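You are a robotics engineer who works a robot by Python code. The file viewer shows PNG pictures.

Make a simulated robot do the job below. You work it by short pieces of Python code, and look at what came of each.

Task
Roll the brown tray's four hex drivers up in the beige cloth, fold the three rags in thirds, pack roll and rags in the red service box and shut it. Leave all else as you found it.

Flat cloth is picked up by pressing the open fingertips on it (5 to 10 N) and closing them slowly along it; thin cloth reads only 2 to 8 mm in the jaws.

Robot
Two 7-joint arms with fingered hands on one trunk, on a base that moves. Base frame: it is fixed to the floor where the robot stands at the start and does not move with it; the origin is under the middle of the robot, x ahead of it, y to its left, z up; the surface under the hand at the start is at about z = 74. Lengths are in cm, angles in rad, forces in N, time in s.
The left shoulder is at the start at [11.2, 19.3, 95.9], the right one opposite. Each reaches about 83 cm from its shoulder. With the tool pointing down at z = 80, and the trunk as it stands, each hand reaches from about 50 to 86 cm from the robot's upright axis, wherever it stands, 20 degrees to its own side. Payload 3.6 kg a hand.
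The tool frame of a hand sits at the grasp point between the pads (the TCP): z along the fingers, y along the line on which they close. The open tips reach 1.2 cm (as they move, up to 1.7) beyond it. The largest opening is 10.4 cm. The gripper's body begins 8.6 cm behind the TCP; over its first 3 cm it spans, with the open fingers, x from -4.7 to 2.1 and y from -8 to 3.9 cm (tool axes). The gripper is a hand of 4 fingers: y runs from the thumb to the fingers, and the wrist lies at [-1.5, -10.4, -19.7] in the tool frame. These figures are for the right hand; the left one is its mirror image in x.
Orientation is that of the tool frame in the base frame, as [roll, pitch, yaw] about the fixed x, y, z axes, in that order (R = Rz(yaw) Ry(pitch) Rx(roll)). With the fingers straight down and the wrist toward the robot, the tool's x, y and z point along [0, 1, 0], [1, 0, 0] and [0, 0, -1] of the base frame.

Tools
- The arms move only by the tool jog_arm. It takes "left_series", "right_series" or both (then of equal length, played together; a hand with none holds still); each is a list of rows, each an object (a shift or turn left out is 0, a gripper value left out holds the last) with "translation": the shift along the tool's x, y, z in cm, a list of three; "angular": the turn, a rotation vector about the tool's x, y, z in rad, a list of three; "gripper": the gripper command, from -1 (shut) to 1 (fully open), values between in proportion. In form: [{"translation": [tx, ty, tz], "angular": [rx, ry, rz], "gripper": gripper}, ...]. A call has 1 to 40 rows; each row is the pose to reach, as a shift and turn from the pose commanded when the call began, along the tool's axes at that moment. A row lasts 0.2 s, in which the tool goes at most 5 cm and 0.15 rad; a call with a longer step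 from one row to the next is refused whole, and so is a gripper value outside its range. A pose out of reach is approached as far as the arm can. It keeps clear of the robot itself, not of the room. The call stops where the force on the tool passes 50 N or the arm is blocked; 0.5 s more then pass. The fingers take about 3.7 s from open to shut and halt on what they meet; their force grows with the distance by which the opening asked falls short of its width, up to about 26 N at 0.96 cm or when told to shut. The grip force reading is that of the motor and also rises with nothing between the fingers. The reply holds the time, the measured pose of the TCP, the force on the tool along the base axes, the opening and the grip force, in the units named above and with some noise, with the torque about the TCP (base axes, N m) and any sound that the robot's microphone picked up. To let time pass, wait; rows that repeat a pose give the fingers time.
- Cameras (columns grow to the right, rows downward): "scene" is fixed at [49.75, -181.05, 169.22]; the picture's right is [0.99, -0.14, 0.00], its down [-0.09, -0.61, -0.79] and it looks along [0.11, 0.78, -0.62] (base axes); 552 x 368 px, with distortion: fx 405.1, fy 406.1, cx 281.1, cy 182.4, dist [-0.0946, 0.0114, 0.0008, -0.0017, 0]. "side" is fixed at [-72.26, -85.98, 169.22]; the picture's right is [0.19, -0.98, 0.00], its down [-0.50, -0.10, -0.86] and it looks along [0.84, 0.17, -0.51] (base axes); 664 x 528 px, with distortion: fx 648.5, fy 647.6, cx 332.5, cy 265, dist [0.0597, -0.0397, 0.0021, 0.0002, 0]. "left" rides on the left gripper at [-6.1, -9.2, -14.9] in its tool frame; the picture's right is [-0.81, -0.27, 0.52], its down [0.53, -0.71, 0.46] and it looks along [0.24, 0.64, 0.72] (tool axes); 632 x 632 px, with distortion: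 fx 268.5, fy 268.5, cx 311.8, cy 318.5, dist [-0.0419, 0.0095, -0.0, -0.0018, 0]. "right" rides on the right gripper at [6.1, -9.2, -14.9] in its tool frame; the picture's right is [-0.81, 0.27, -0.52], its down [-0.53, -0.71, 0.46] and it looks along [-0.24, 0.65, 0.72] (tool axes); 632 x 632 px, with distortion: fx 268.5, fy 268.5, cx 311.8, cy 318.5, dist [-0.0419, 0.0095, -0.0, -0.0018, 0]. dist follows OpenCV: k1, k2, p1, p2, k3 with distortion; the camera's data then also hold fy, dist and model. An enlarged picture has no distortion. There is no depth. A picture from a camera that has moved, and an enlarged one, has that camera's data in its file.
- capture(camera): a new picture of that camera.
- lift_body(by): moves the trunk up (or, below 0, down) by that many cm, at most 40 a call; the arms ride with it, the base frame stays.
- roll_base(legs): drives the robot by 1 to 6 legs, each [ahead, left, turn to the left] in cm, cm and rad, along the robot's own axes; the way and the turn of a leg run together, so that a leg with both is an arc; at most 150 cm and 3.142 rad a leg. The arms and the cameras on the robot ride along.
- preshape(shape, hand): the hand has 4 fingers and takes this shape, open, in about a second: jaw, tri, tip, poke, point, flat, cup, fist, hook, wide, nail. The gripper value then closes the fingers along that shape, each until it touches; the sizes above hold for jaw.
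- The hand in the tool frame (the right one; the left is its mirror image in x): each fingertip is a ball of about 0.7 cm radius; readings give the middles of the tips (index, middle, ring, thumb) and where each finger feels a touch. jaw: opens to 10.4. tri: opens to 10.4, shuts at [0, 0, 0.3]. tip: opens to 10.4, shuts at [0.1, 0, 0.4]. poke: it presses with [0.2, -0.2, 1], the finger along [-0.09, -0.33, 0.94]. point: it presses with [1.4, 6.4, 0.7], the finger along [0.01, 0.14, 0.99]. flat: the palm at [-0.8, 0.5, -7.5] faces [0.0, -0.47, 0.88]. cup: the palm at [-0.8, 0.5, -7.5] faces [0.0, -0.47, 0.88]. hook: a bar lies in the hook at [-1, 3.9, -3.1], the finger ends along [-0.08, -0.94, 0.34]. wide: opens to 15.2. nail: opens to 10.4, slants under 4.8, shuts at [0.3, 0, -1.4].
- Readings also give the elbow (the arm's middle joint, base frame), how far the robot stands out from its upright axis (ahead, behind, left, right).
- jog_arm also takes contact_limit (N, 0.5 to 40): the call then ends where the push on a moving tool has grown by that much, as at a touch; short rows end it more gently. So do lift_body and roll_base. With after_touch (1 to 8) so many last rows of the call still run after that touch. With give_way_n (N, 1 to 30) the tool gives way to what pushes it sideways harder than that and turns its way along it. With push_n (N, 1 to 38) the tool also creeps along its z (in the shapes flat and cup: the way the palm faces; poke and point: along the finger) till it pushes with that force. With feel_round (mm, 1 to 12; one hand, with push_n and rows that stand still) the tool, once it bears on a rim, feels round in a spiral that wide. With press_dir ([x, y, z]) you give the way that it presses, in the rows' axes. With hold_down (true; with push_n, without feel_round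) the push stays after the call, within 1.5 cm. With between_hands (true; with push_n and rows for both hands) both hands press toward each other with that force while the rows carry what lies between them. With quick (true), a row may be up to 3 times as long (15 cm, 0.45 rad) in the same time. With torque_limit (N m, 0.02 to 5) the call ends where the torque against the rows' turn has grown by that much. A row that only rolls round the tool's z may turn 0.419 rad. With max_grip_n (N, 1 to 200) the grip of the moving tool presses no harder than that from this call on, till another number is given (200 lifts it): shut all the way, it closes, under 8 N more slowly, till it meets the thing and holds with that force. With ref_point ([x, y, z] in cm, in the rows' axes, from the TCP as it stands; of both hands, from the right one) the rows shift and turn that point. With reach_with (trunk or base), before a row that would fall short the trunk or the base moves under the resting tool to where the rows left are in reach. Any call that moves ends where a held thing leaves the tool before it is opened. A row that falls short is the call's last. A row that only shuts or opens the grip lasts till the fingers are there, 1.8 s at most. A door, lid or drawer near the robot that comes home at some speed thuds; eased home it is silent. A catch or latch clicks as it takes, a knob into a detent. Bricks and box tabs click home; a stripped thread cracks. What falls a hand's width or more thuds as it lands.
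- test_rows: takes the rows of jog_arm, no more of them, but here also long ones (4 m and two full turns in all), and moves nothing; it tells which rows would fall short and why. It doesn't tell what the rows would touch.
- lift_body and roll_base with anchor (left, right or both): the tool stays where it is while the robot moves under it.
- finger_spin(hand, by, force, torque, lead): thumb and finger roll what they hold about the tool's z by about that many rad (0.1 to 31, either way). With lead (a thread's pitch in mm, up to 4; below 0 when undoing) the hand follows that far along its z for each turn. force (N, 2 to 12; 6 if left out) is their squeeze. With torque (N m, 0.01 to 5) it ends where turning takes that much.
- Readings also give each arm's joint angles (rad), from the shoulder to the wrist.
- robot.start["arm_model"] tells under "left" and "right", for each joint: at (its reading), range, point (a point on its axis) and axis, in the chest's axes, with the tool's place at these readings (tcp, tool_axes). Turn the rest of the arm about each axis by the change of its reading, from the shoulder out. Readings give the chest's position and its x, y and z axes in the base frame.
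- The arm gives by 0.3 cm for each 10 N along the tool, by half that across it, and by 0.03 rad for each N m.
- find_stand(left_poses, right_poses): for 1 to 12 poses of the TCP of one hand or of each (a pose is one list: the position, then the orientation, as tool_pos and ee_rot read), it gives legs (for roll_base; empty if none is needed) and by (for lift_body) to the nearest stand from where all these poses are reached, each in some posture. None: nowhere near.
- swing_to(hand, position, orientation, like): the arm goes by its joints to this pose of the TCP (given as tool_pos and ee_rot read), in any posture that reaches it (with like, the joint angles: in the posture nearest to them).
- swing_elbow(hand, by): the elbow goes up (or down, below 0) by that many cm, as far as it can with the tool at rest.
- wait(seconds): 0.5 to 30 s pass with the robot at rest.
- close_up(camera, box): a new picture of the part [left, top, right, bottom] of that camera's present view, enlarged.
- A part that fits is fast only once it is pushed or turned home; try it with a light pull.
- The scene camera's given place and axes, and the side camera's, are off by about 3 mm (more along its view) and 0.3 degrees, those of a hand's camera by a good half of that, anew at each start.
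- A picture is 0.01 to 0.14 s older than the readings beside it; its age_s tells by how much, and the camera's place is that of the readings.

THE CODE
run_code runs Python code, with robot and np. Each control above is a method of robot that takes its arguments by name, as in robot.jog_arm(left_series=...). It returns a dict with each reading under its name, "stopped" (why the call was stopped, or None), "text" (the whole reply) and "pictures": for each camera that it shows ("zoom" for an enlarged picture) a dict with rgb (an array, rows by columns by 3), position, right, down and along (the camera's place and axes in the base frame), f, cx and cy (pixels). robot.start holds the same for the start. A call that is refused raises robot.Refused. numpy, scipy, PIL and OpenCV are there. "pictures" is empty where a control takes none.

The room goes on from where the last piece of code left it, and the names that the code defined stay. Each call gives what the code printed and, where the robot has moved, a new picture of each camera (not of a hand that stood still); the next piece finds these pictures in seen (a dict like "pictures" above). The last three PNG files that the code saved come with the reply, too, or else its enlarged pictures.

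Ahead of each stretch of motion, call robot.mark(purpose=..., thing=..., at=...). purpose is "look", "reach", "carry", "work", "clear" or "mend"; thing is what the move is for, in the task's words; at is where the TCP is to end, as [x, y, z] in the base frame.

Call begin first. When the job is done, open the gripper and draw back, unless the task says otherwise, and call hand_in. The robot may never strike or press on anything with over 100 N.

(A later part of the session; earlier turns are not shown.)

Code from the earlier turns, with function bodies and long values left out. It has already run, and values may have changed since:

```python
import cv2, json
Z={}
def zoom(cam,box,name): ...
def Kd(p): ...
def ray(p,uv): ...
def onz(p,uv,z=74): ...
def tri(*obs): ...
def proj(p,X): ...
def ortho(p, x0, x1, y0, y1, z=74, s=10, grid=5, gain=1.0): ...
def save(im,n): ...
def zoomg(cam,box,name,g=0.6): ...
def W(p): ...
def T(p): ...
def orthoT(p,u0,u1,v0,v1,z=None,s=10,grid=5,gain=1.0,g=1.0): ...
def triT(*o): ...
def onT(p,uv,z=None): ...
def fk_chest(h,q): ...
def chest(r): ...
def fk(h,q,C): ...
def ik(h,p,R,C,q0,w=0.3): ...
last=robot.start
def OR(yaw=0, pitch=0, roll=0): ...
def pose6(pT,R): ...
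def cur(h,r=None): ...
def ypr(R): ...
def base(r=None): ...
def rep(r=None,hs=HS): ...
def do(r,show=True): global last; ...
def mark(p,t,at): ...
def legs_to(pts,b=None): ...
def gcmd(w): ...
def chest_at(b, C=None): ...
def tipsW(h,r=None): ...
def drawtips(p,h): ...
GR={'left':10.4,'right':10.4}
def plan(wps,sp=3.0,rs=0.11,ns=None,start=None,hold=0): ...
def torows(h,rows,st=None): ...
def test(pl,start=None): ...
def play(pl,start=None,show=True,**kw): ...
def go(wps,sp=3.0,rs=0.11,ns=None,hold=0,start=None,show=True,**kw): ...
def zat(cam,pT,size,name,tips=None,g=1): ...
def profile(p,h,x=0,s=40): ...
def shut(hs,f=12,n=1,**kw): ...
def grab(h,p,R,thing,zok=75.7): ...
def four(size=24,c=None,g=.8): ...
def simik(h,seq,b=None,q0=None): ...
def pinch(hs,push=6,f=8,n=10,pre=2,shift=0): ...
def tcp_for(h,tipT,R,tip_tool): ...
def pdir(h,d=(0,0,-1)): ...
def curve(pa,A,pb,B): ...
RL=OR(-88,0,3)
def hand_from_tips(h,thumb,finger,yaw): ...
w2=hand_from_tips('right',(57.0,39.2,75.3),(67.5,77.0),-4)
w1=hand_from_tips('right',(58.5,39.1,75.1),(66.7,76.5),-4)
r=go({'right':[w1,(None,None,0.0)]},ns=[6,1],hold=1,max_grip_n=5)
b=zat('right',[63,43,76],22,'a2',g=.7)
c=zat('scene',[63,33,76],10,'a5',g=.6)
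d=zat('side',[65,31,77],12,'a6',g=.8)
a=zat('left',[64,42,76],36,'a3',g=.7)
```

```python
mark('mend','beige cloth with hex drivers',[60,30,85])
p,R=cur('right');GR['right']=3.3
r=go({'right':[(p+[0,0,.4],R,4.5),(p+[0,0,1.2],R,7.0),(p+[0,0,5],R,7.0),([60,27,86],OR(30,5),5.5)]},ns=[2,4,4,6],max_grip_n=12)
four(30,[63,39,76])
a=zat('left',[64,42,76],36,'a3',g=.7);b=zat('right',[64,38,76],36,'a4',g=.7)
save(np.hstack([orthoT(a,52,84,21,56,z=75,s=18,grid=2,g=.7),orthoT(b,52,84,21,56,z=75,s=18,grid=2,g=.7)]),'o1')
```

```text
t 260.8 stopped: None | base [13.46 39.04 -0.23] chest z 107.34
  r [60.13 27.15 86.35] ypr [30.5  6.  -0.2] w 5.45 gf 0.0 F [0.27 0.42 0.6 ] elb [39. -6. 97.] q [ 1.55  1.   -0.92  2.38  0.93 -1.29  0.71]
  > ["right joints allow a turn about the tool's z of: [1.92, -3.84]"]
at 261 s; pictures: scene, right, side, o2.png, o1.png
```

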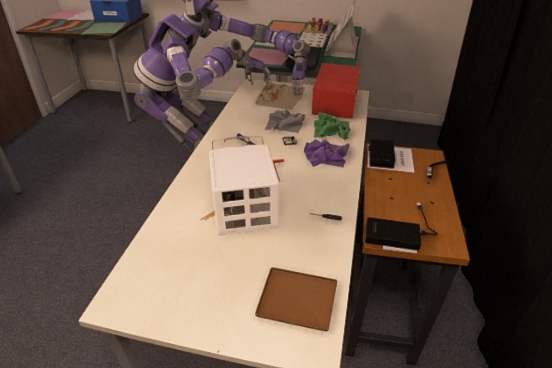

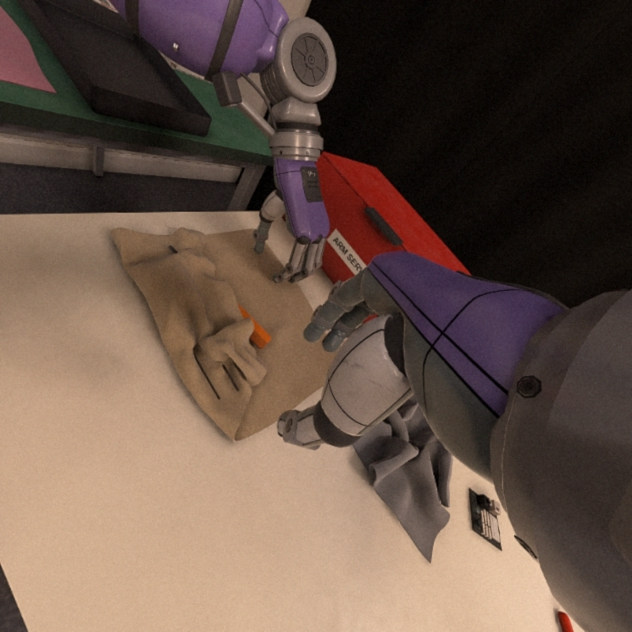

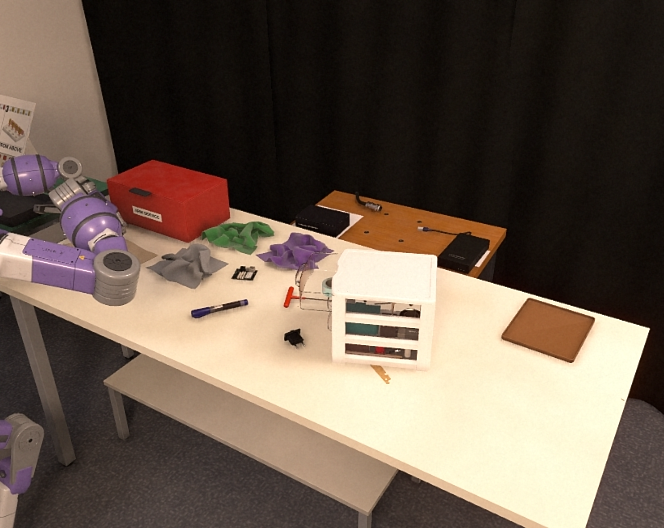

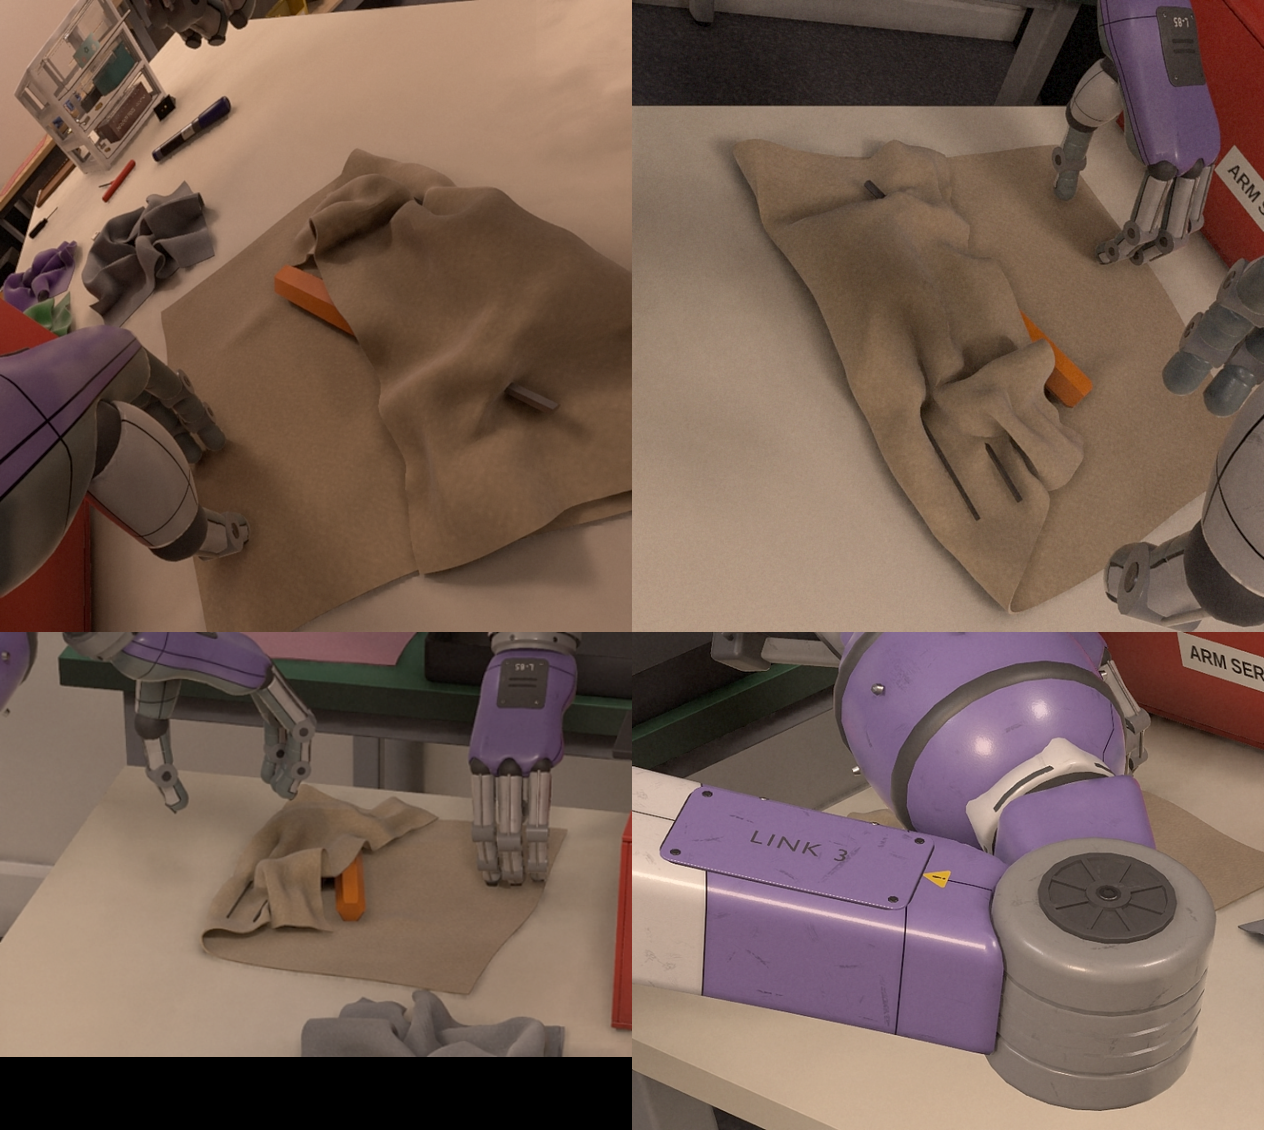

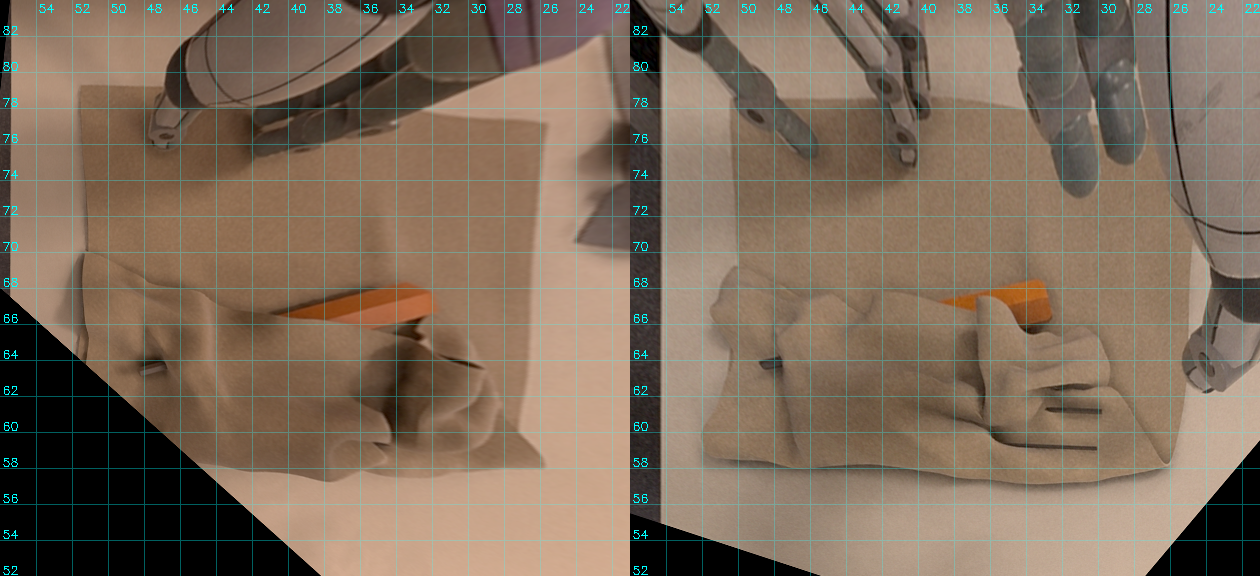

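```python
a=zat('right',[63,32,75.5],13,'a1',g=.7);b=zat('left',[63,32,75.5],13,'a2',g=.7)
save(np.hstack([a['im'],b['im']]),'o2')
c=zat('scene',[63,32,76],8,'a5',g=.6);save(cv2.resize(c['im'],None,fx=2,fy=2,interpolation=cv2.INTER_CUBIC),'o3')
```

```text
at 261 s; pictures: o2.png, o3.png
```

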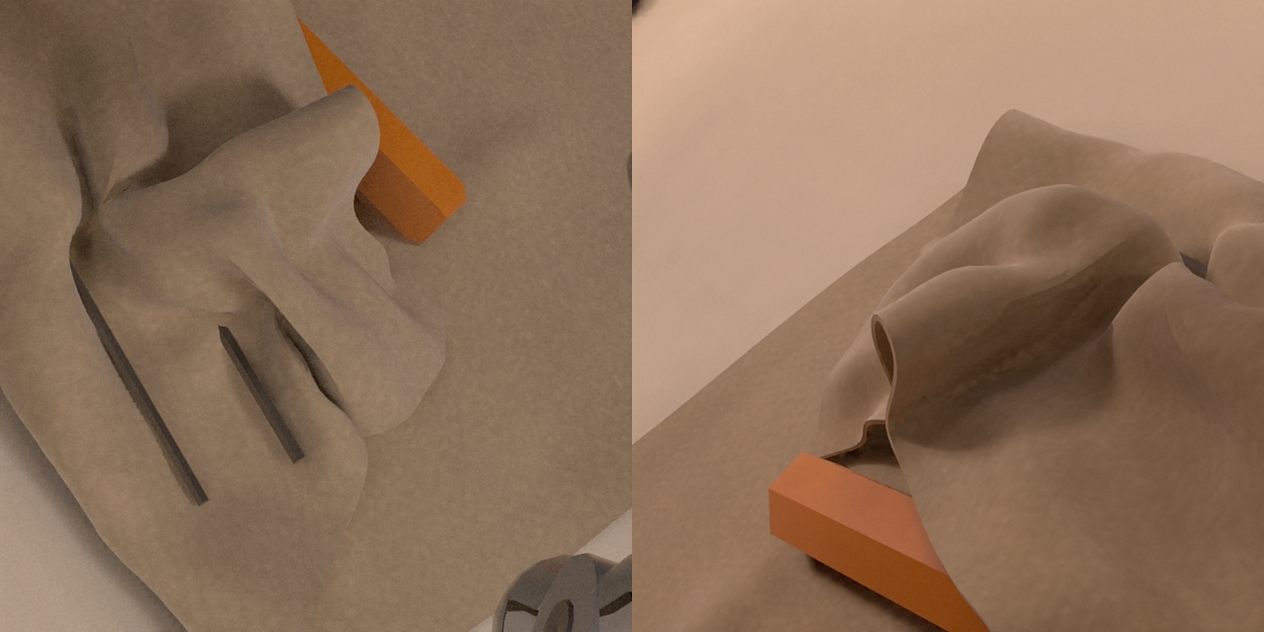

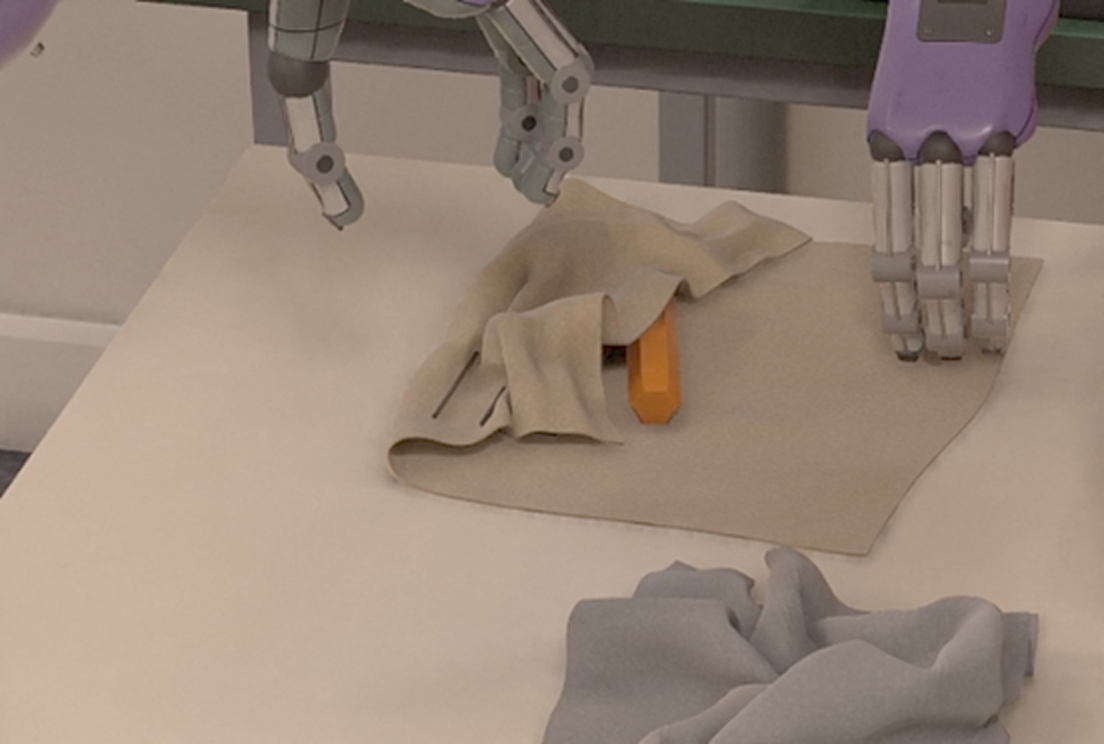

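```python
a,b=Z['a1'],Z['a2']
print(triT((a,(352,87)),(b,(246,315))),triT((a,(466,195)),(b,(138,488))),triT((a,(72,262)),(b,(553,255))))
curve(a,[(300,107),(250,128),(210,160),(160,183),(110,200)],b,[(246,315),(300,285),(350,266),(400,255),(450,235),(500,222),(535,240)])
print('tips',onT(a,(203,502),75.3),onT(a,(299,459),75.3))
```

```text
(array([64.77, 35.28, 78.63]), array([0.16, 0.16])) (array([67.83, 32.93, 75.6 ]), array([0.03, 0.03])) (array([59.4 , 35.15, 75.42]), array([0.18, 0.18]))
(300, 107) [63.4  35.41 78.4 ] 0.03
(250, 128) [62.47 35.53 77.98] 0.01
(210, 160) [61.6  35.37 77.55] 0.0
(160, 183) [60.68 35.46 77.15] 0.01
(110, 200) [60.09 35.72 76.46] 0.15
tips [58.95 30.02 75.3 ] [60.97 29.76 75.3 ]
at 261 s; pictures: none, as the robot has not moved
```

```python
mark('mend','beige cloth',[63.7,35.35,77.7])
RR=OR(90,0,0)
go({'right':[([63,33.5,83.5],OR(75,0),3.4),([63.7,35.35,81],RR,3.0),([63.7,35.35,77.7],RR,3.0)]},rs=.13,show=False)
r=go({'right':[(None,None,0.0)]},ns=[6],hold=1,max_grip_n=12)
if last['right_gripper_width']>0.15:
    r=go({'right':[([63.2,34.3,80],RR,None),([61.5,32.5,82.5],OR(90,0,-5),None)]},ns=[4,4])
four(26,[62,36,77])
```

```text
t 266.2 stopped: None | base [13.46 39.04 -0.23] chest z 107.37
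  r [63.69 35.36 77.71] ypr [89.6  0.3  0.2] w 0.77 gf 12.1 F [0.32 0.01 0.2 ] elb [46.  4. 93.] q [ 1.62  0.61 -1.08  1.7   1.53 -1.24 -0.66]
  > ['left_mean force: [-0.24, -0.58, 2.93]', 'right_mean force: [0.27, -0.07, 0.21]', "right joints allow a turn about the tool's z of: [3.142, -2.443]"]
t 268.5 stopped: None | base [13.46 39.04 -0.23] chest z 107.37
  r [61.49 32.55 82.53] ypr [90.2  0.2 -5. ] w 0.62 gf 12.5 F [ 0.48  0.71 -0.3 ] elb [44. -0. 95.] q [ 1.64  0.75 -1.01  1.92  1.54 -1.26 -0.59]
  > ["right joints allow a turn about the tool's z of: [2.967, -2.793]"]
at 269 s; pictures: scene, right, side, o2.png
```

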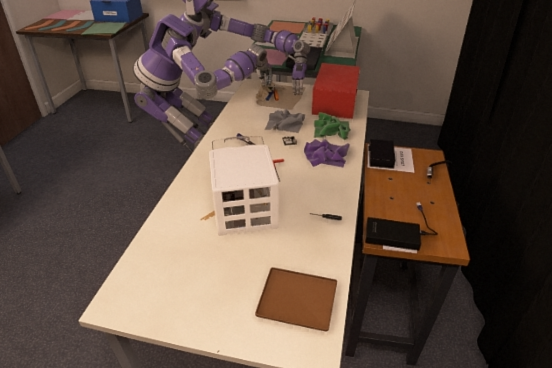

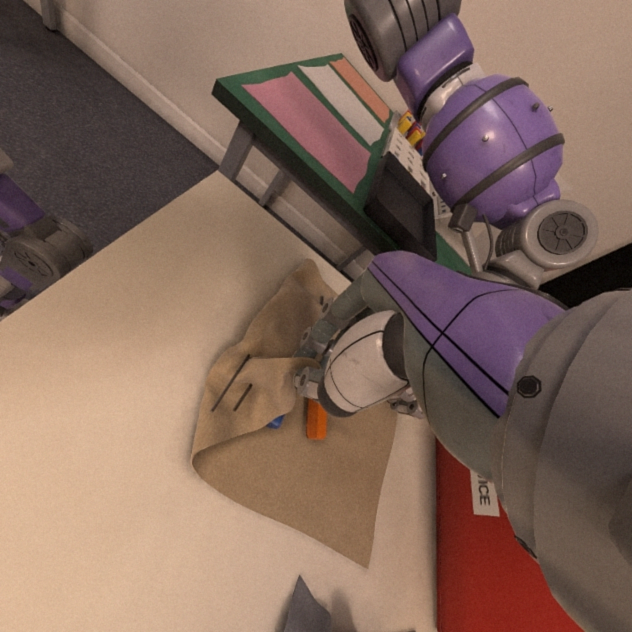

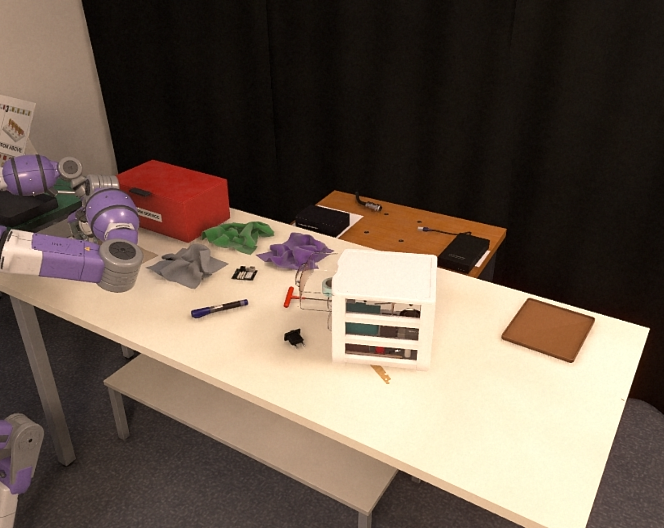

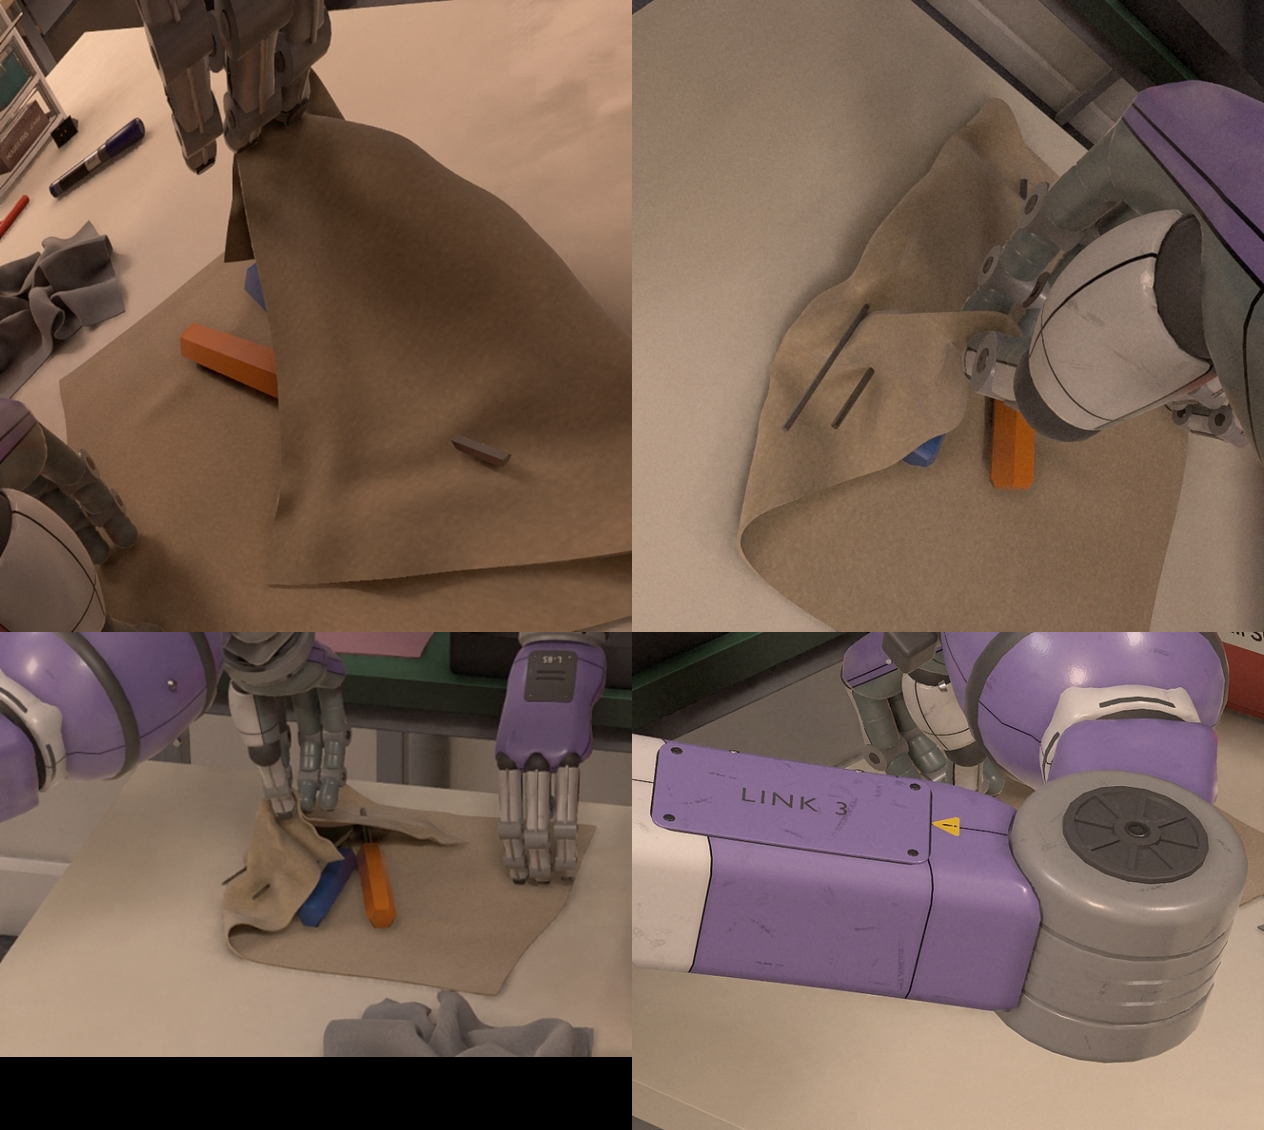

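```python
r=go({'right':[([58,31,84],OR(90,0,-10),None),([54,31,83.5],OR(90,0,-16),None)]},ns=[4,4])
four(30,[60,38,77])
```

```text
t 270.9 stopped: None | base [13.46 39.04 -0.23] chest z 107.47
  r [53.97 30.98 83.49] ypr [ 89.8  -0.5 -16. ] w 0.62 gf 12.1 F [ 0.82  0.94 -0.2 ] elb [39. -5. 96.] q [ 1.54  0.98 -1.    2.38  1.31 -1.15 -0.39]
  > ["right joints allow a turn about the tool's z of: [0.349, -3.665]"]
at 271 s; pictures: scene, right, side, o2.png
```

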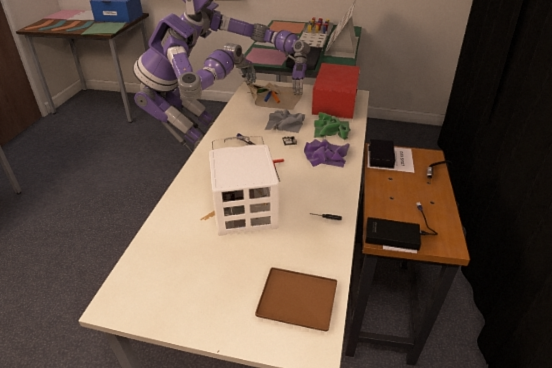

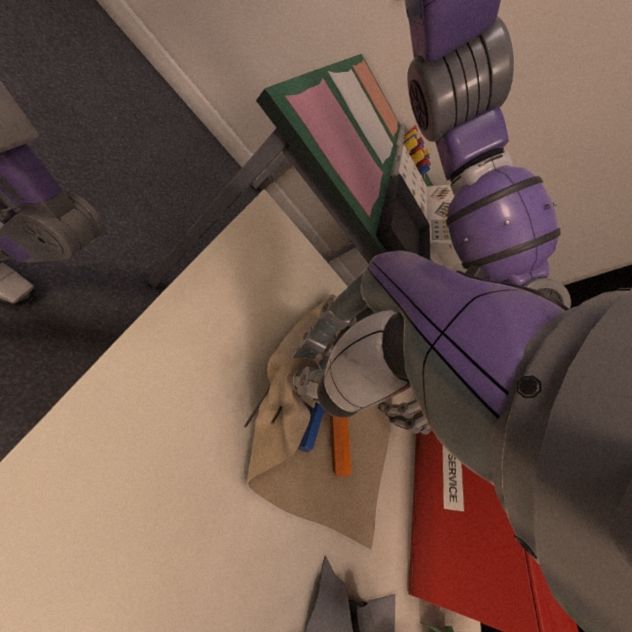

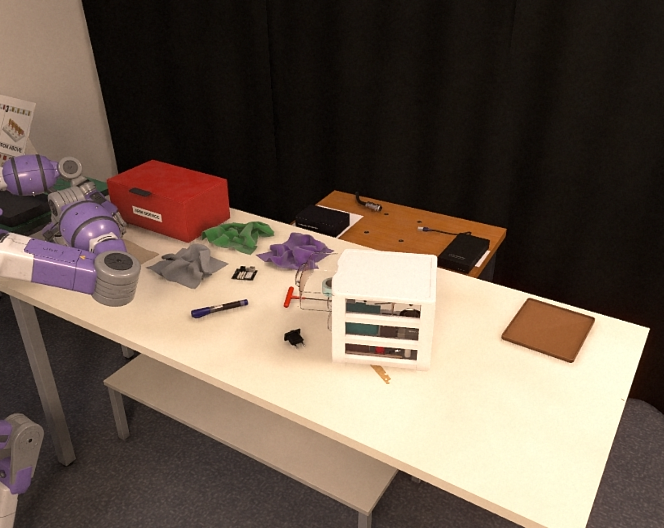

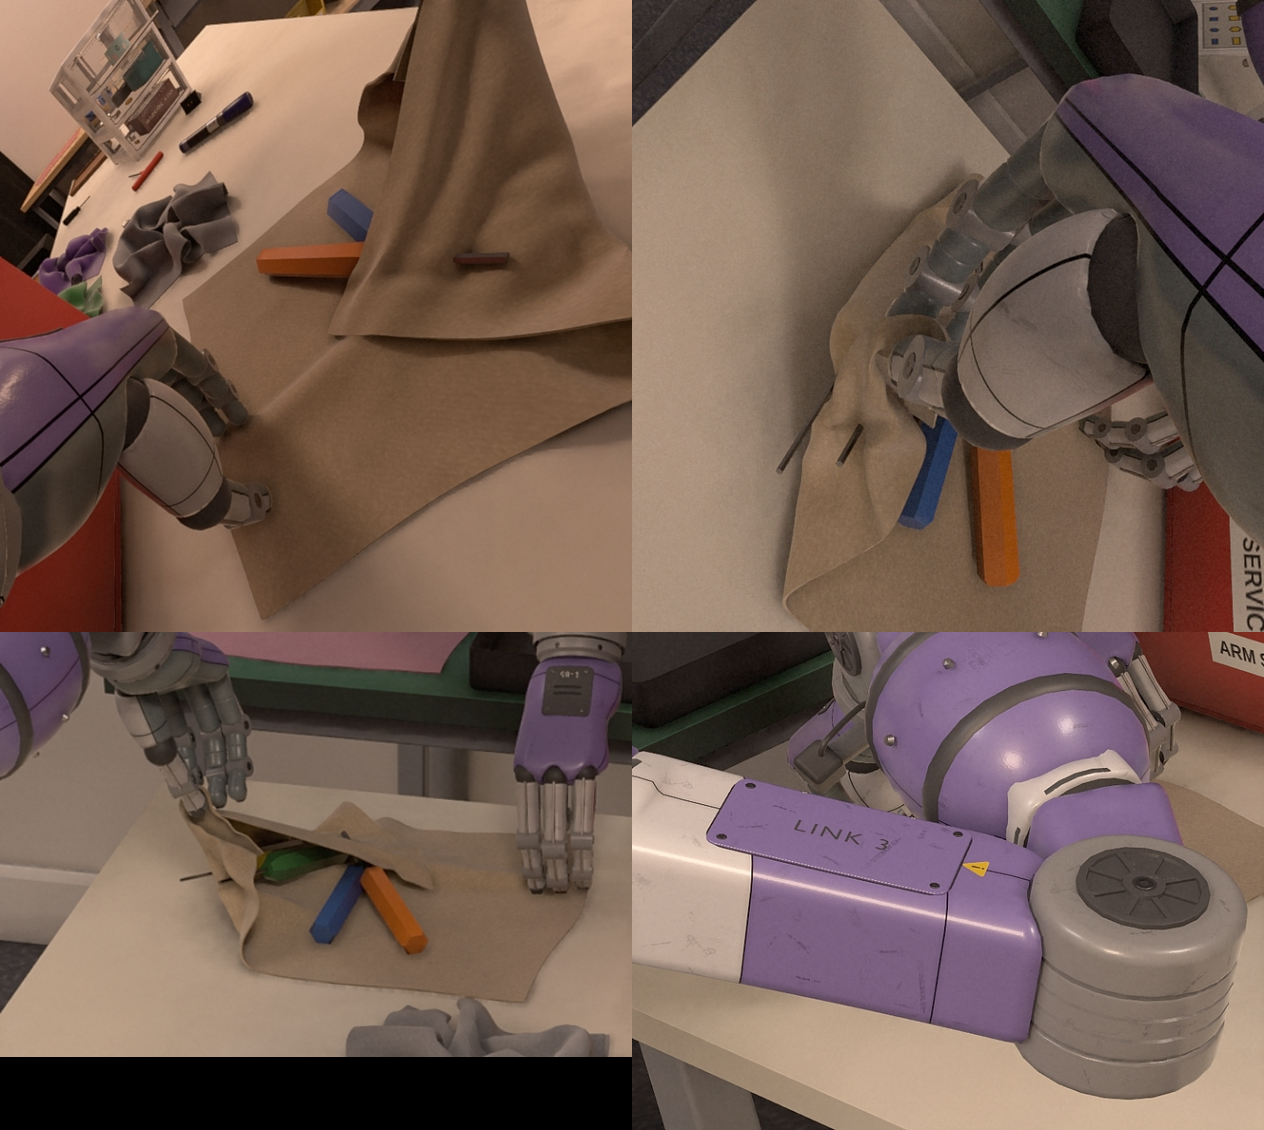

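```python
r=go({'right':[([50.5,32,81],OR(90,0,-16),None),([47.8,33,77],OR(90,0,-12),None)]},ns=[4,5])
four(32,[58,39,76])
```

```text
t 273.3 stopped: None | base [13.46 39.04 -0.23] chest z 107.46
  r [47.86 33.05 76.93] ypr [ 90.1   0.  -12.4] w 0.61 gf 12.4 F [1.66 0.4  0.2 ] elb [37. -5. 92.] q [ 1.34  0.96 -1.11  2.48  1.05 -1.08 -0.27]
  > ["right joints allow a turn about the tool's z of: [0.0, -4.189]"]
at 274 s; pictures: scene, right, side, o2.png
```

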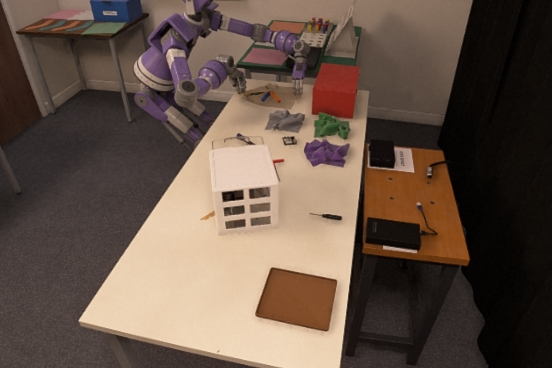

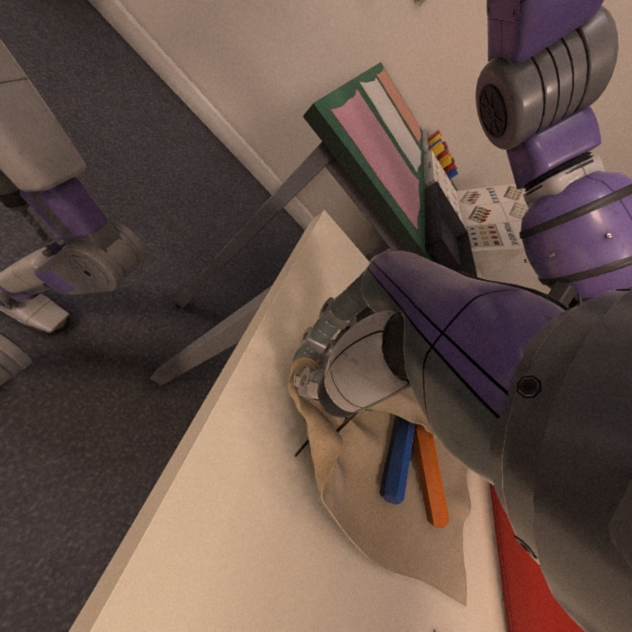

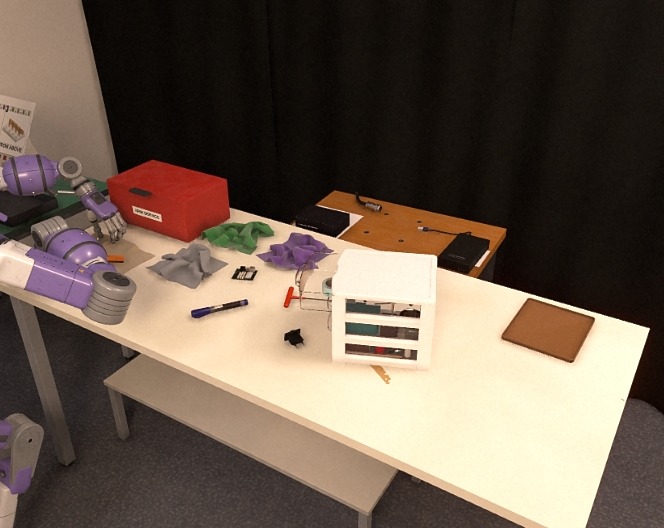

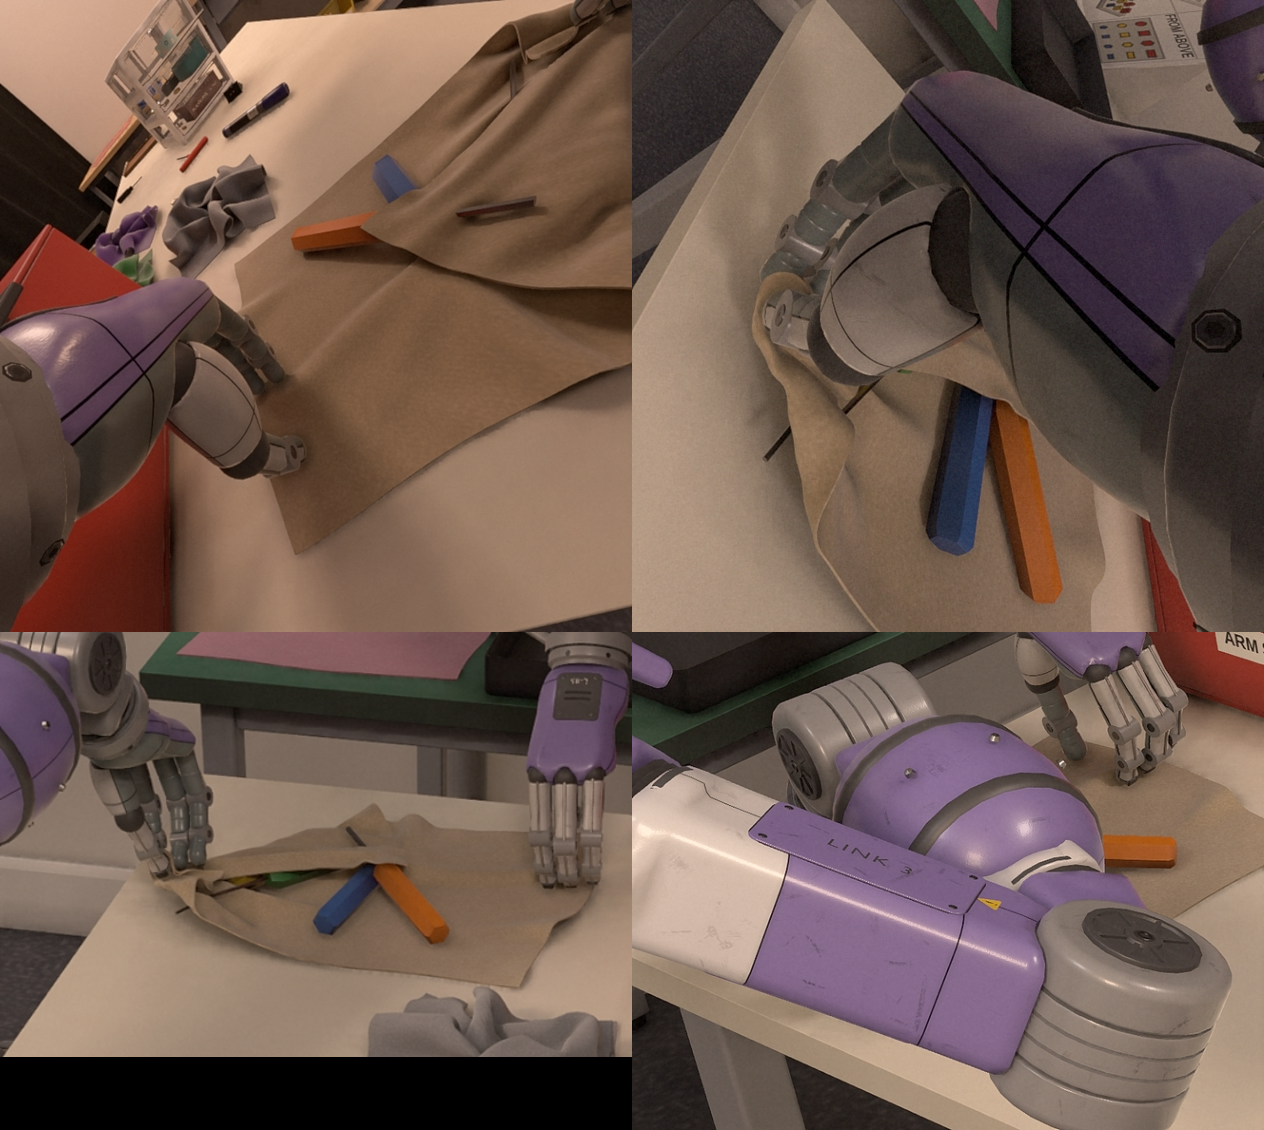

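```python
a=zat('left',[65,37,75.5],22,'a1',g=.7);b=zat('right',[66,32,75.5],20,'a2',g=.7)
save(np.hstack([a['im'],b['im']]),'o2')
save(np.hstack([orthoT(a,54,78,24,50,z=75.1,s=24,grid=1,g=.7),orthoT(b,54,78,24,50,z=75.1,s=24,grid=1,g=.7)]),'o1')
```

```text
at 274 s; pictures: o2.png, o1.png
```

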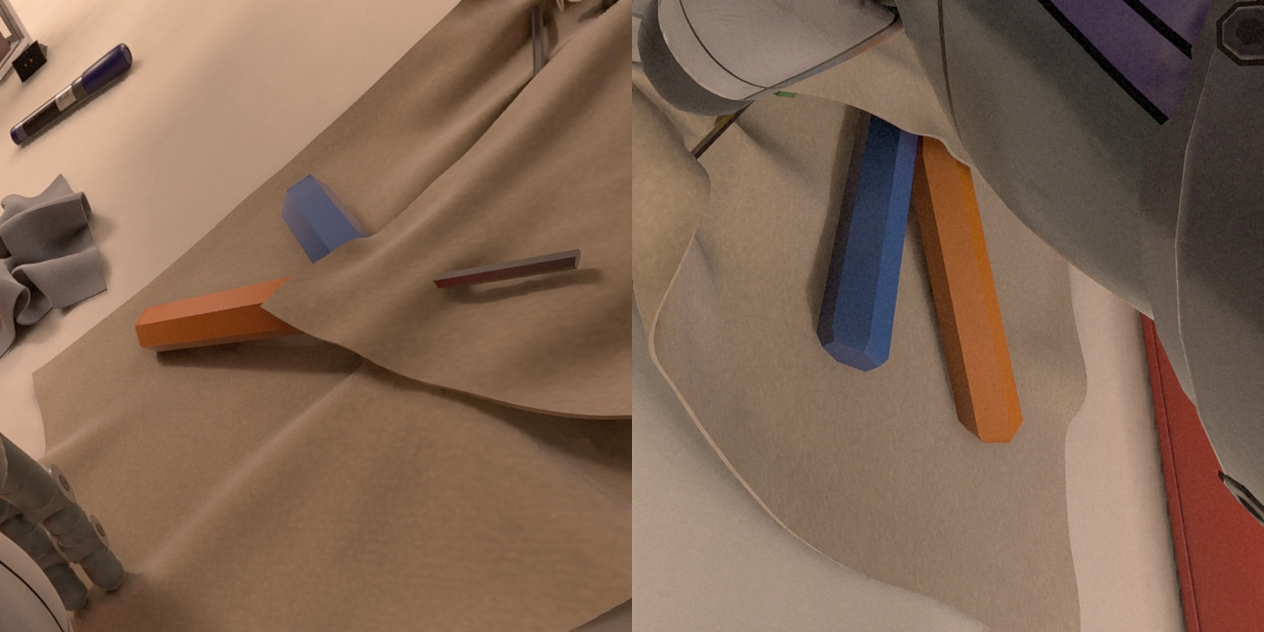

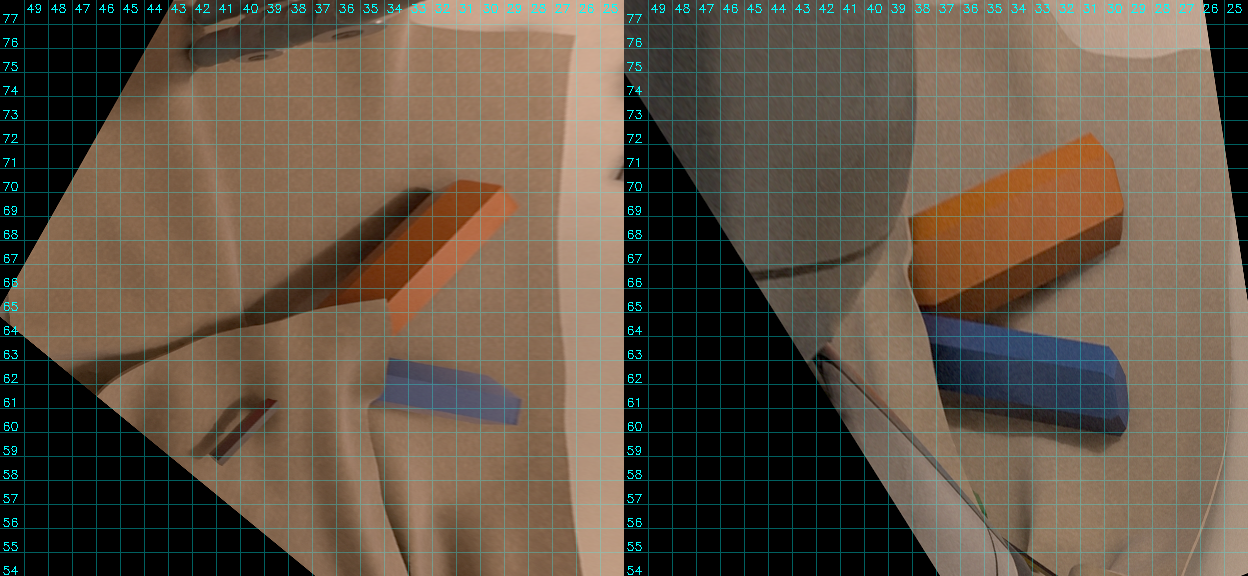

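```python
def axis3(pa,a0,a1,pb,b0,b1):
    def pl_(p,x0,x1):
        o,v0=ray(p,x0);_,v1=ray(p,x1);n=np.cross(v0,v1);return o,n/np.linalg.norm(n),v0,v1
    oa,na,v0,v1=pl_(pa,a0,a1);ob,nb,_,_=pl_(pb,b0,b1)
    P=[T(oa+v*((ob-oa)@nb)/(v@nb)) for v in(v0,v1)];return P
P=axis3(Z['a1'],(141,330),(579,259),Z['a2'],(360,430),(311,145));d=P[1]-P[0];print(P,np.linalg.norm(d));d/=np.linalg.norm(d)
g=P[0]+3.6*d;print(g,d)
yaw=np.degrees(np.arctan2(-d[1],-d[0]))-90;tilt=np.degrees(np.arcsin(d[2]));print(yaw,tilt)
simik('left',[(g+[0,0,5],OR(-115)),(g+[0,0,.3],OR(yaw,0,-tilt)),([68,38,78],OR(-110)),([73,40,78],OR(-90))])
```

```text
[array([70.09, 29.74, 75.1 ]), array([60.33, 42.77, 77.2 ])] 16.415972409299393
[67.95 32.6  75.56] [-0.59  0.79  0.13]
-143.15333698487032 7.34334956203445
  l [67.95 32.6  80.56] [-115.   -0.    0.] q [ 1.91  0.2  -1.28  1.1   1.82 -1.39 -1.19] err 0.0 0.00 elb [53. 61. 99.] wr [ 74.  41. 100.]
  l [67.95 32.6  75.86] [-143.   -0.   -7.] q [ 1.96 -0.27 -1.35  0.21  1.79 -1.79 -1.96] err 0.8 0.02 elb [ 51.  47. 101.] wr [78. 36. 96.]
  l [68 38 78] [-110.   -0.    0.] q [ 1.8   0.35 -1.2   1.23  1.75 -1.38 -1.15] err 0.0 0.00 elb [51. 66. 96.] wr [73. 47. 98.]
  l [73 40 78] [-90.  -0.   0.] q [ 1.81  0.39 -1.19  1.17  1.67 -1.24 -0.94] err 0.0 0.00 elb [51. 67. 97.] wr [74. 50. 98.]
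at 274 s; pictures: none, as the robot has not moved
```

```python
mark('mend','orange hex driver',[67.9,32.7,75.8])
RL=OR(-133,0,-3)
pl=plan({'left':[([75.5,43,78.5],OR(-95,0,2),3.2),([70,35.5,81],OR(-122,0,-2),3.0),([67.9,32.7,78.5],RL,3.0),([67.9,32.7,75.8],RL,3.0)]},ns=[3,6,4,4])
t=test(pl)
if 'every row' in t['text']:
    play(pl)
    shut('left',8,2)
a=zat('left',cur('left')[0],18,'a1','left',g=.7);b=zat('right',cur('left')[0],16,'a2',g=.7)
save(np.hstack([a['im'],b['im']]),'o2')
```

```text
TEST every row is in reach
left fingertips at the last pose, as now bent (base frame): [[72.4, 6.4, 75.3], [73.2, 4.9, 75.3], [73.9, 3.4, 75.5], [77.6, 8.3, 75.4]]
t 277.4 stopped: None | base [13.46 39.04 -0.23] chest z 107.41
  l [67.92 32.7  75.67] ypr [-133.    -0.1   -3.1] w 3.02 gf 0.1 F [ 0.05 -0.41 -0.3 ] elb [53. 54. 99.] q [ 1.91 -0.03 -1.35  0.64  1.86 -1.6  -1.66]
  > ["left joints allow a turn about the tool's z of: [0.175, -3.84]"]
t 279.1 stopped: None | base [13.46 39.04 -0.23] chest z 107.41
  l [67.94 32.71 75.69] ypr [-133.    -0.1   -3.1] w 1.72 gf 8.4 F [-0.39 -0.68  0.1 ] elb [53. 54. 99.] q [ 1.91 -0.03 -1.35  0.64  1.86 -1.6  -1.66]
  > ['left_mean force: [-0.26, -0.45, 0.1]', 'left_touch: [[-0.67, 0.73, 0.38], [0.93, 0.82, 0.36], [2.71, 0.57, 0.28], [-0.11, -1.19, 0.48]]', 'right_mean force: [1.06, 0.1, 0.23]', "left joints allow a turn about the tool's z of: [0.175, -3.84]"]
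at 279 s; pictures: scene, left, side, o2.png
```

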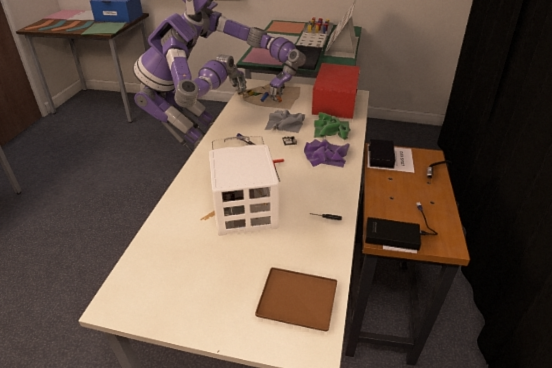

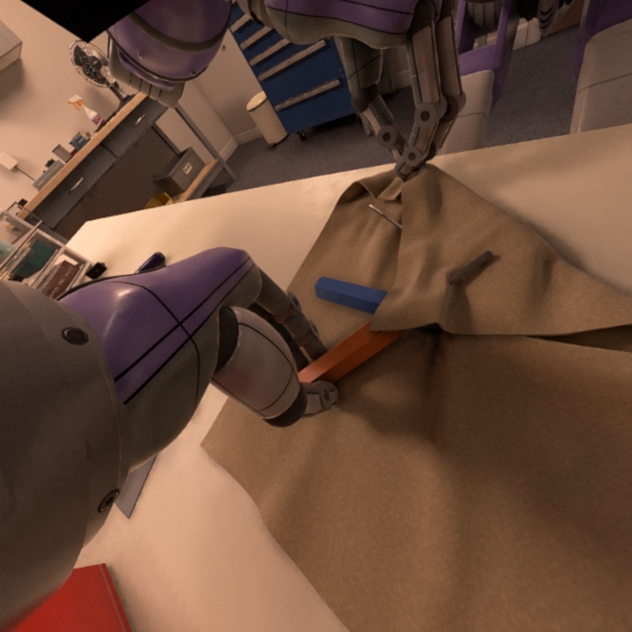

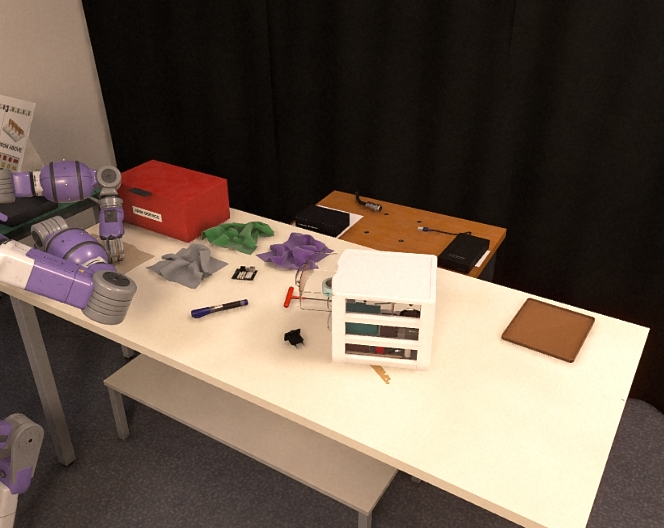

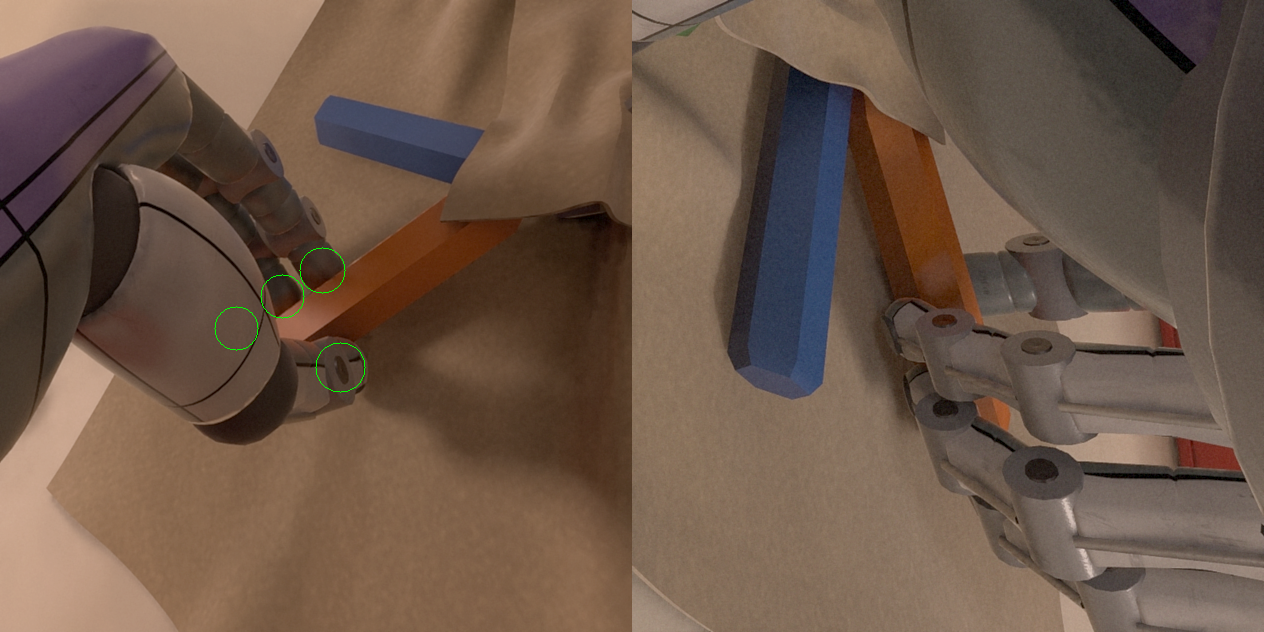

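```python
mark('mend','orange hex driver',[76,38.5,77])
r=go({'left':[([68.6,33.6,76.6],OR(-127,0,-2),None),([71,36.8,77],OR(-106,0,0),None),([73,38.6,77],OR(-95,0,0),None),([76.5,38.5,77],OR(-94,0,0),None)]},ns=[3,5,4,5])
four(32,[62,39,76])
```

```text
t 283.3 stopped: None | base [13.46 39.04 -0.23] chest z 107.41
  l [76.55 38.54 77.05] ypr [-93.8   0.1   0.1] w 1.63 gf 8.1 F [-0.02 -0.22 -0.3 ] elb [53. 61. 99.] q [ 1.9   0.2  -1.27  0.78  1.8  -1.27 -1.2 ]
  > ['left_touch: [[-0.64, 0.83, 0.31], [0.98, 0.7, 0.43], [2.68, 0.6, 0.34], [-0.01, -1.14, 0.52]]', "left joints allow a turn about the tool's z of: [0.175, -2.967]"]
at 283 s; pictures: scene, left, side, o2.png
```

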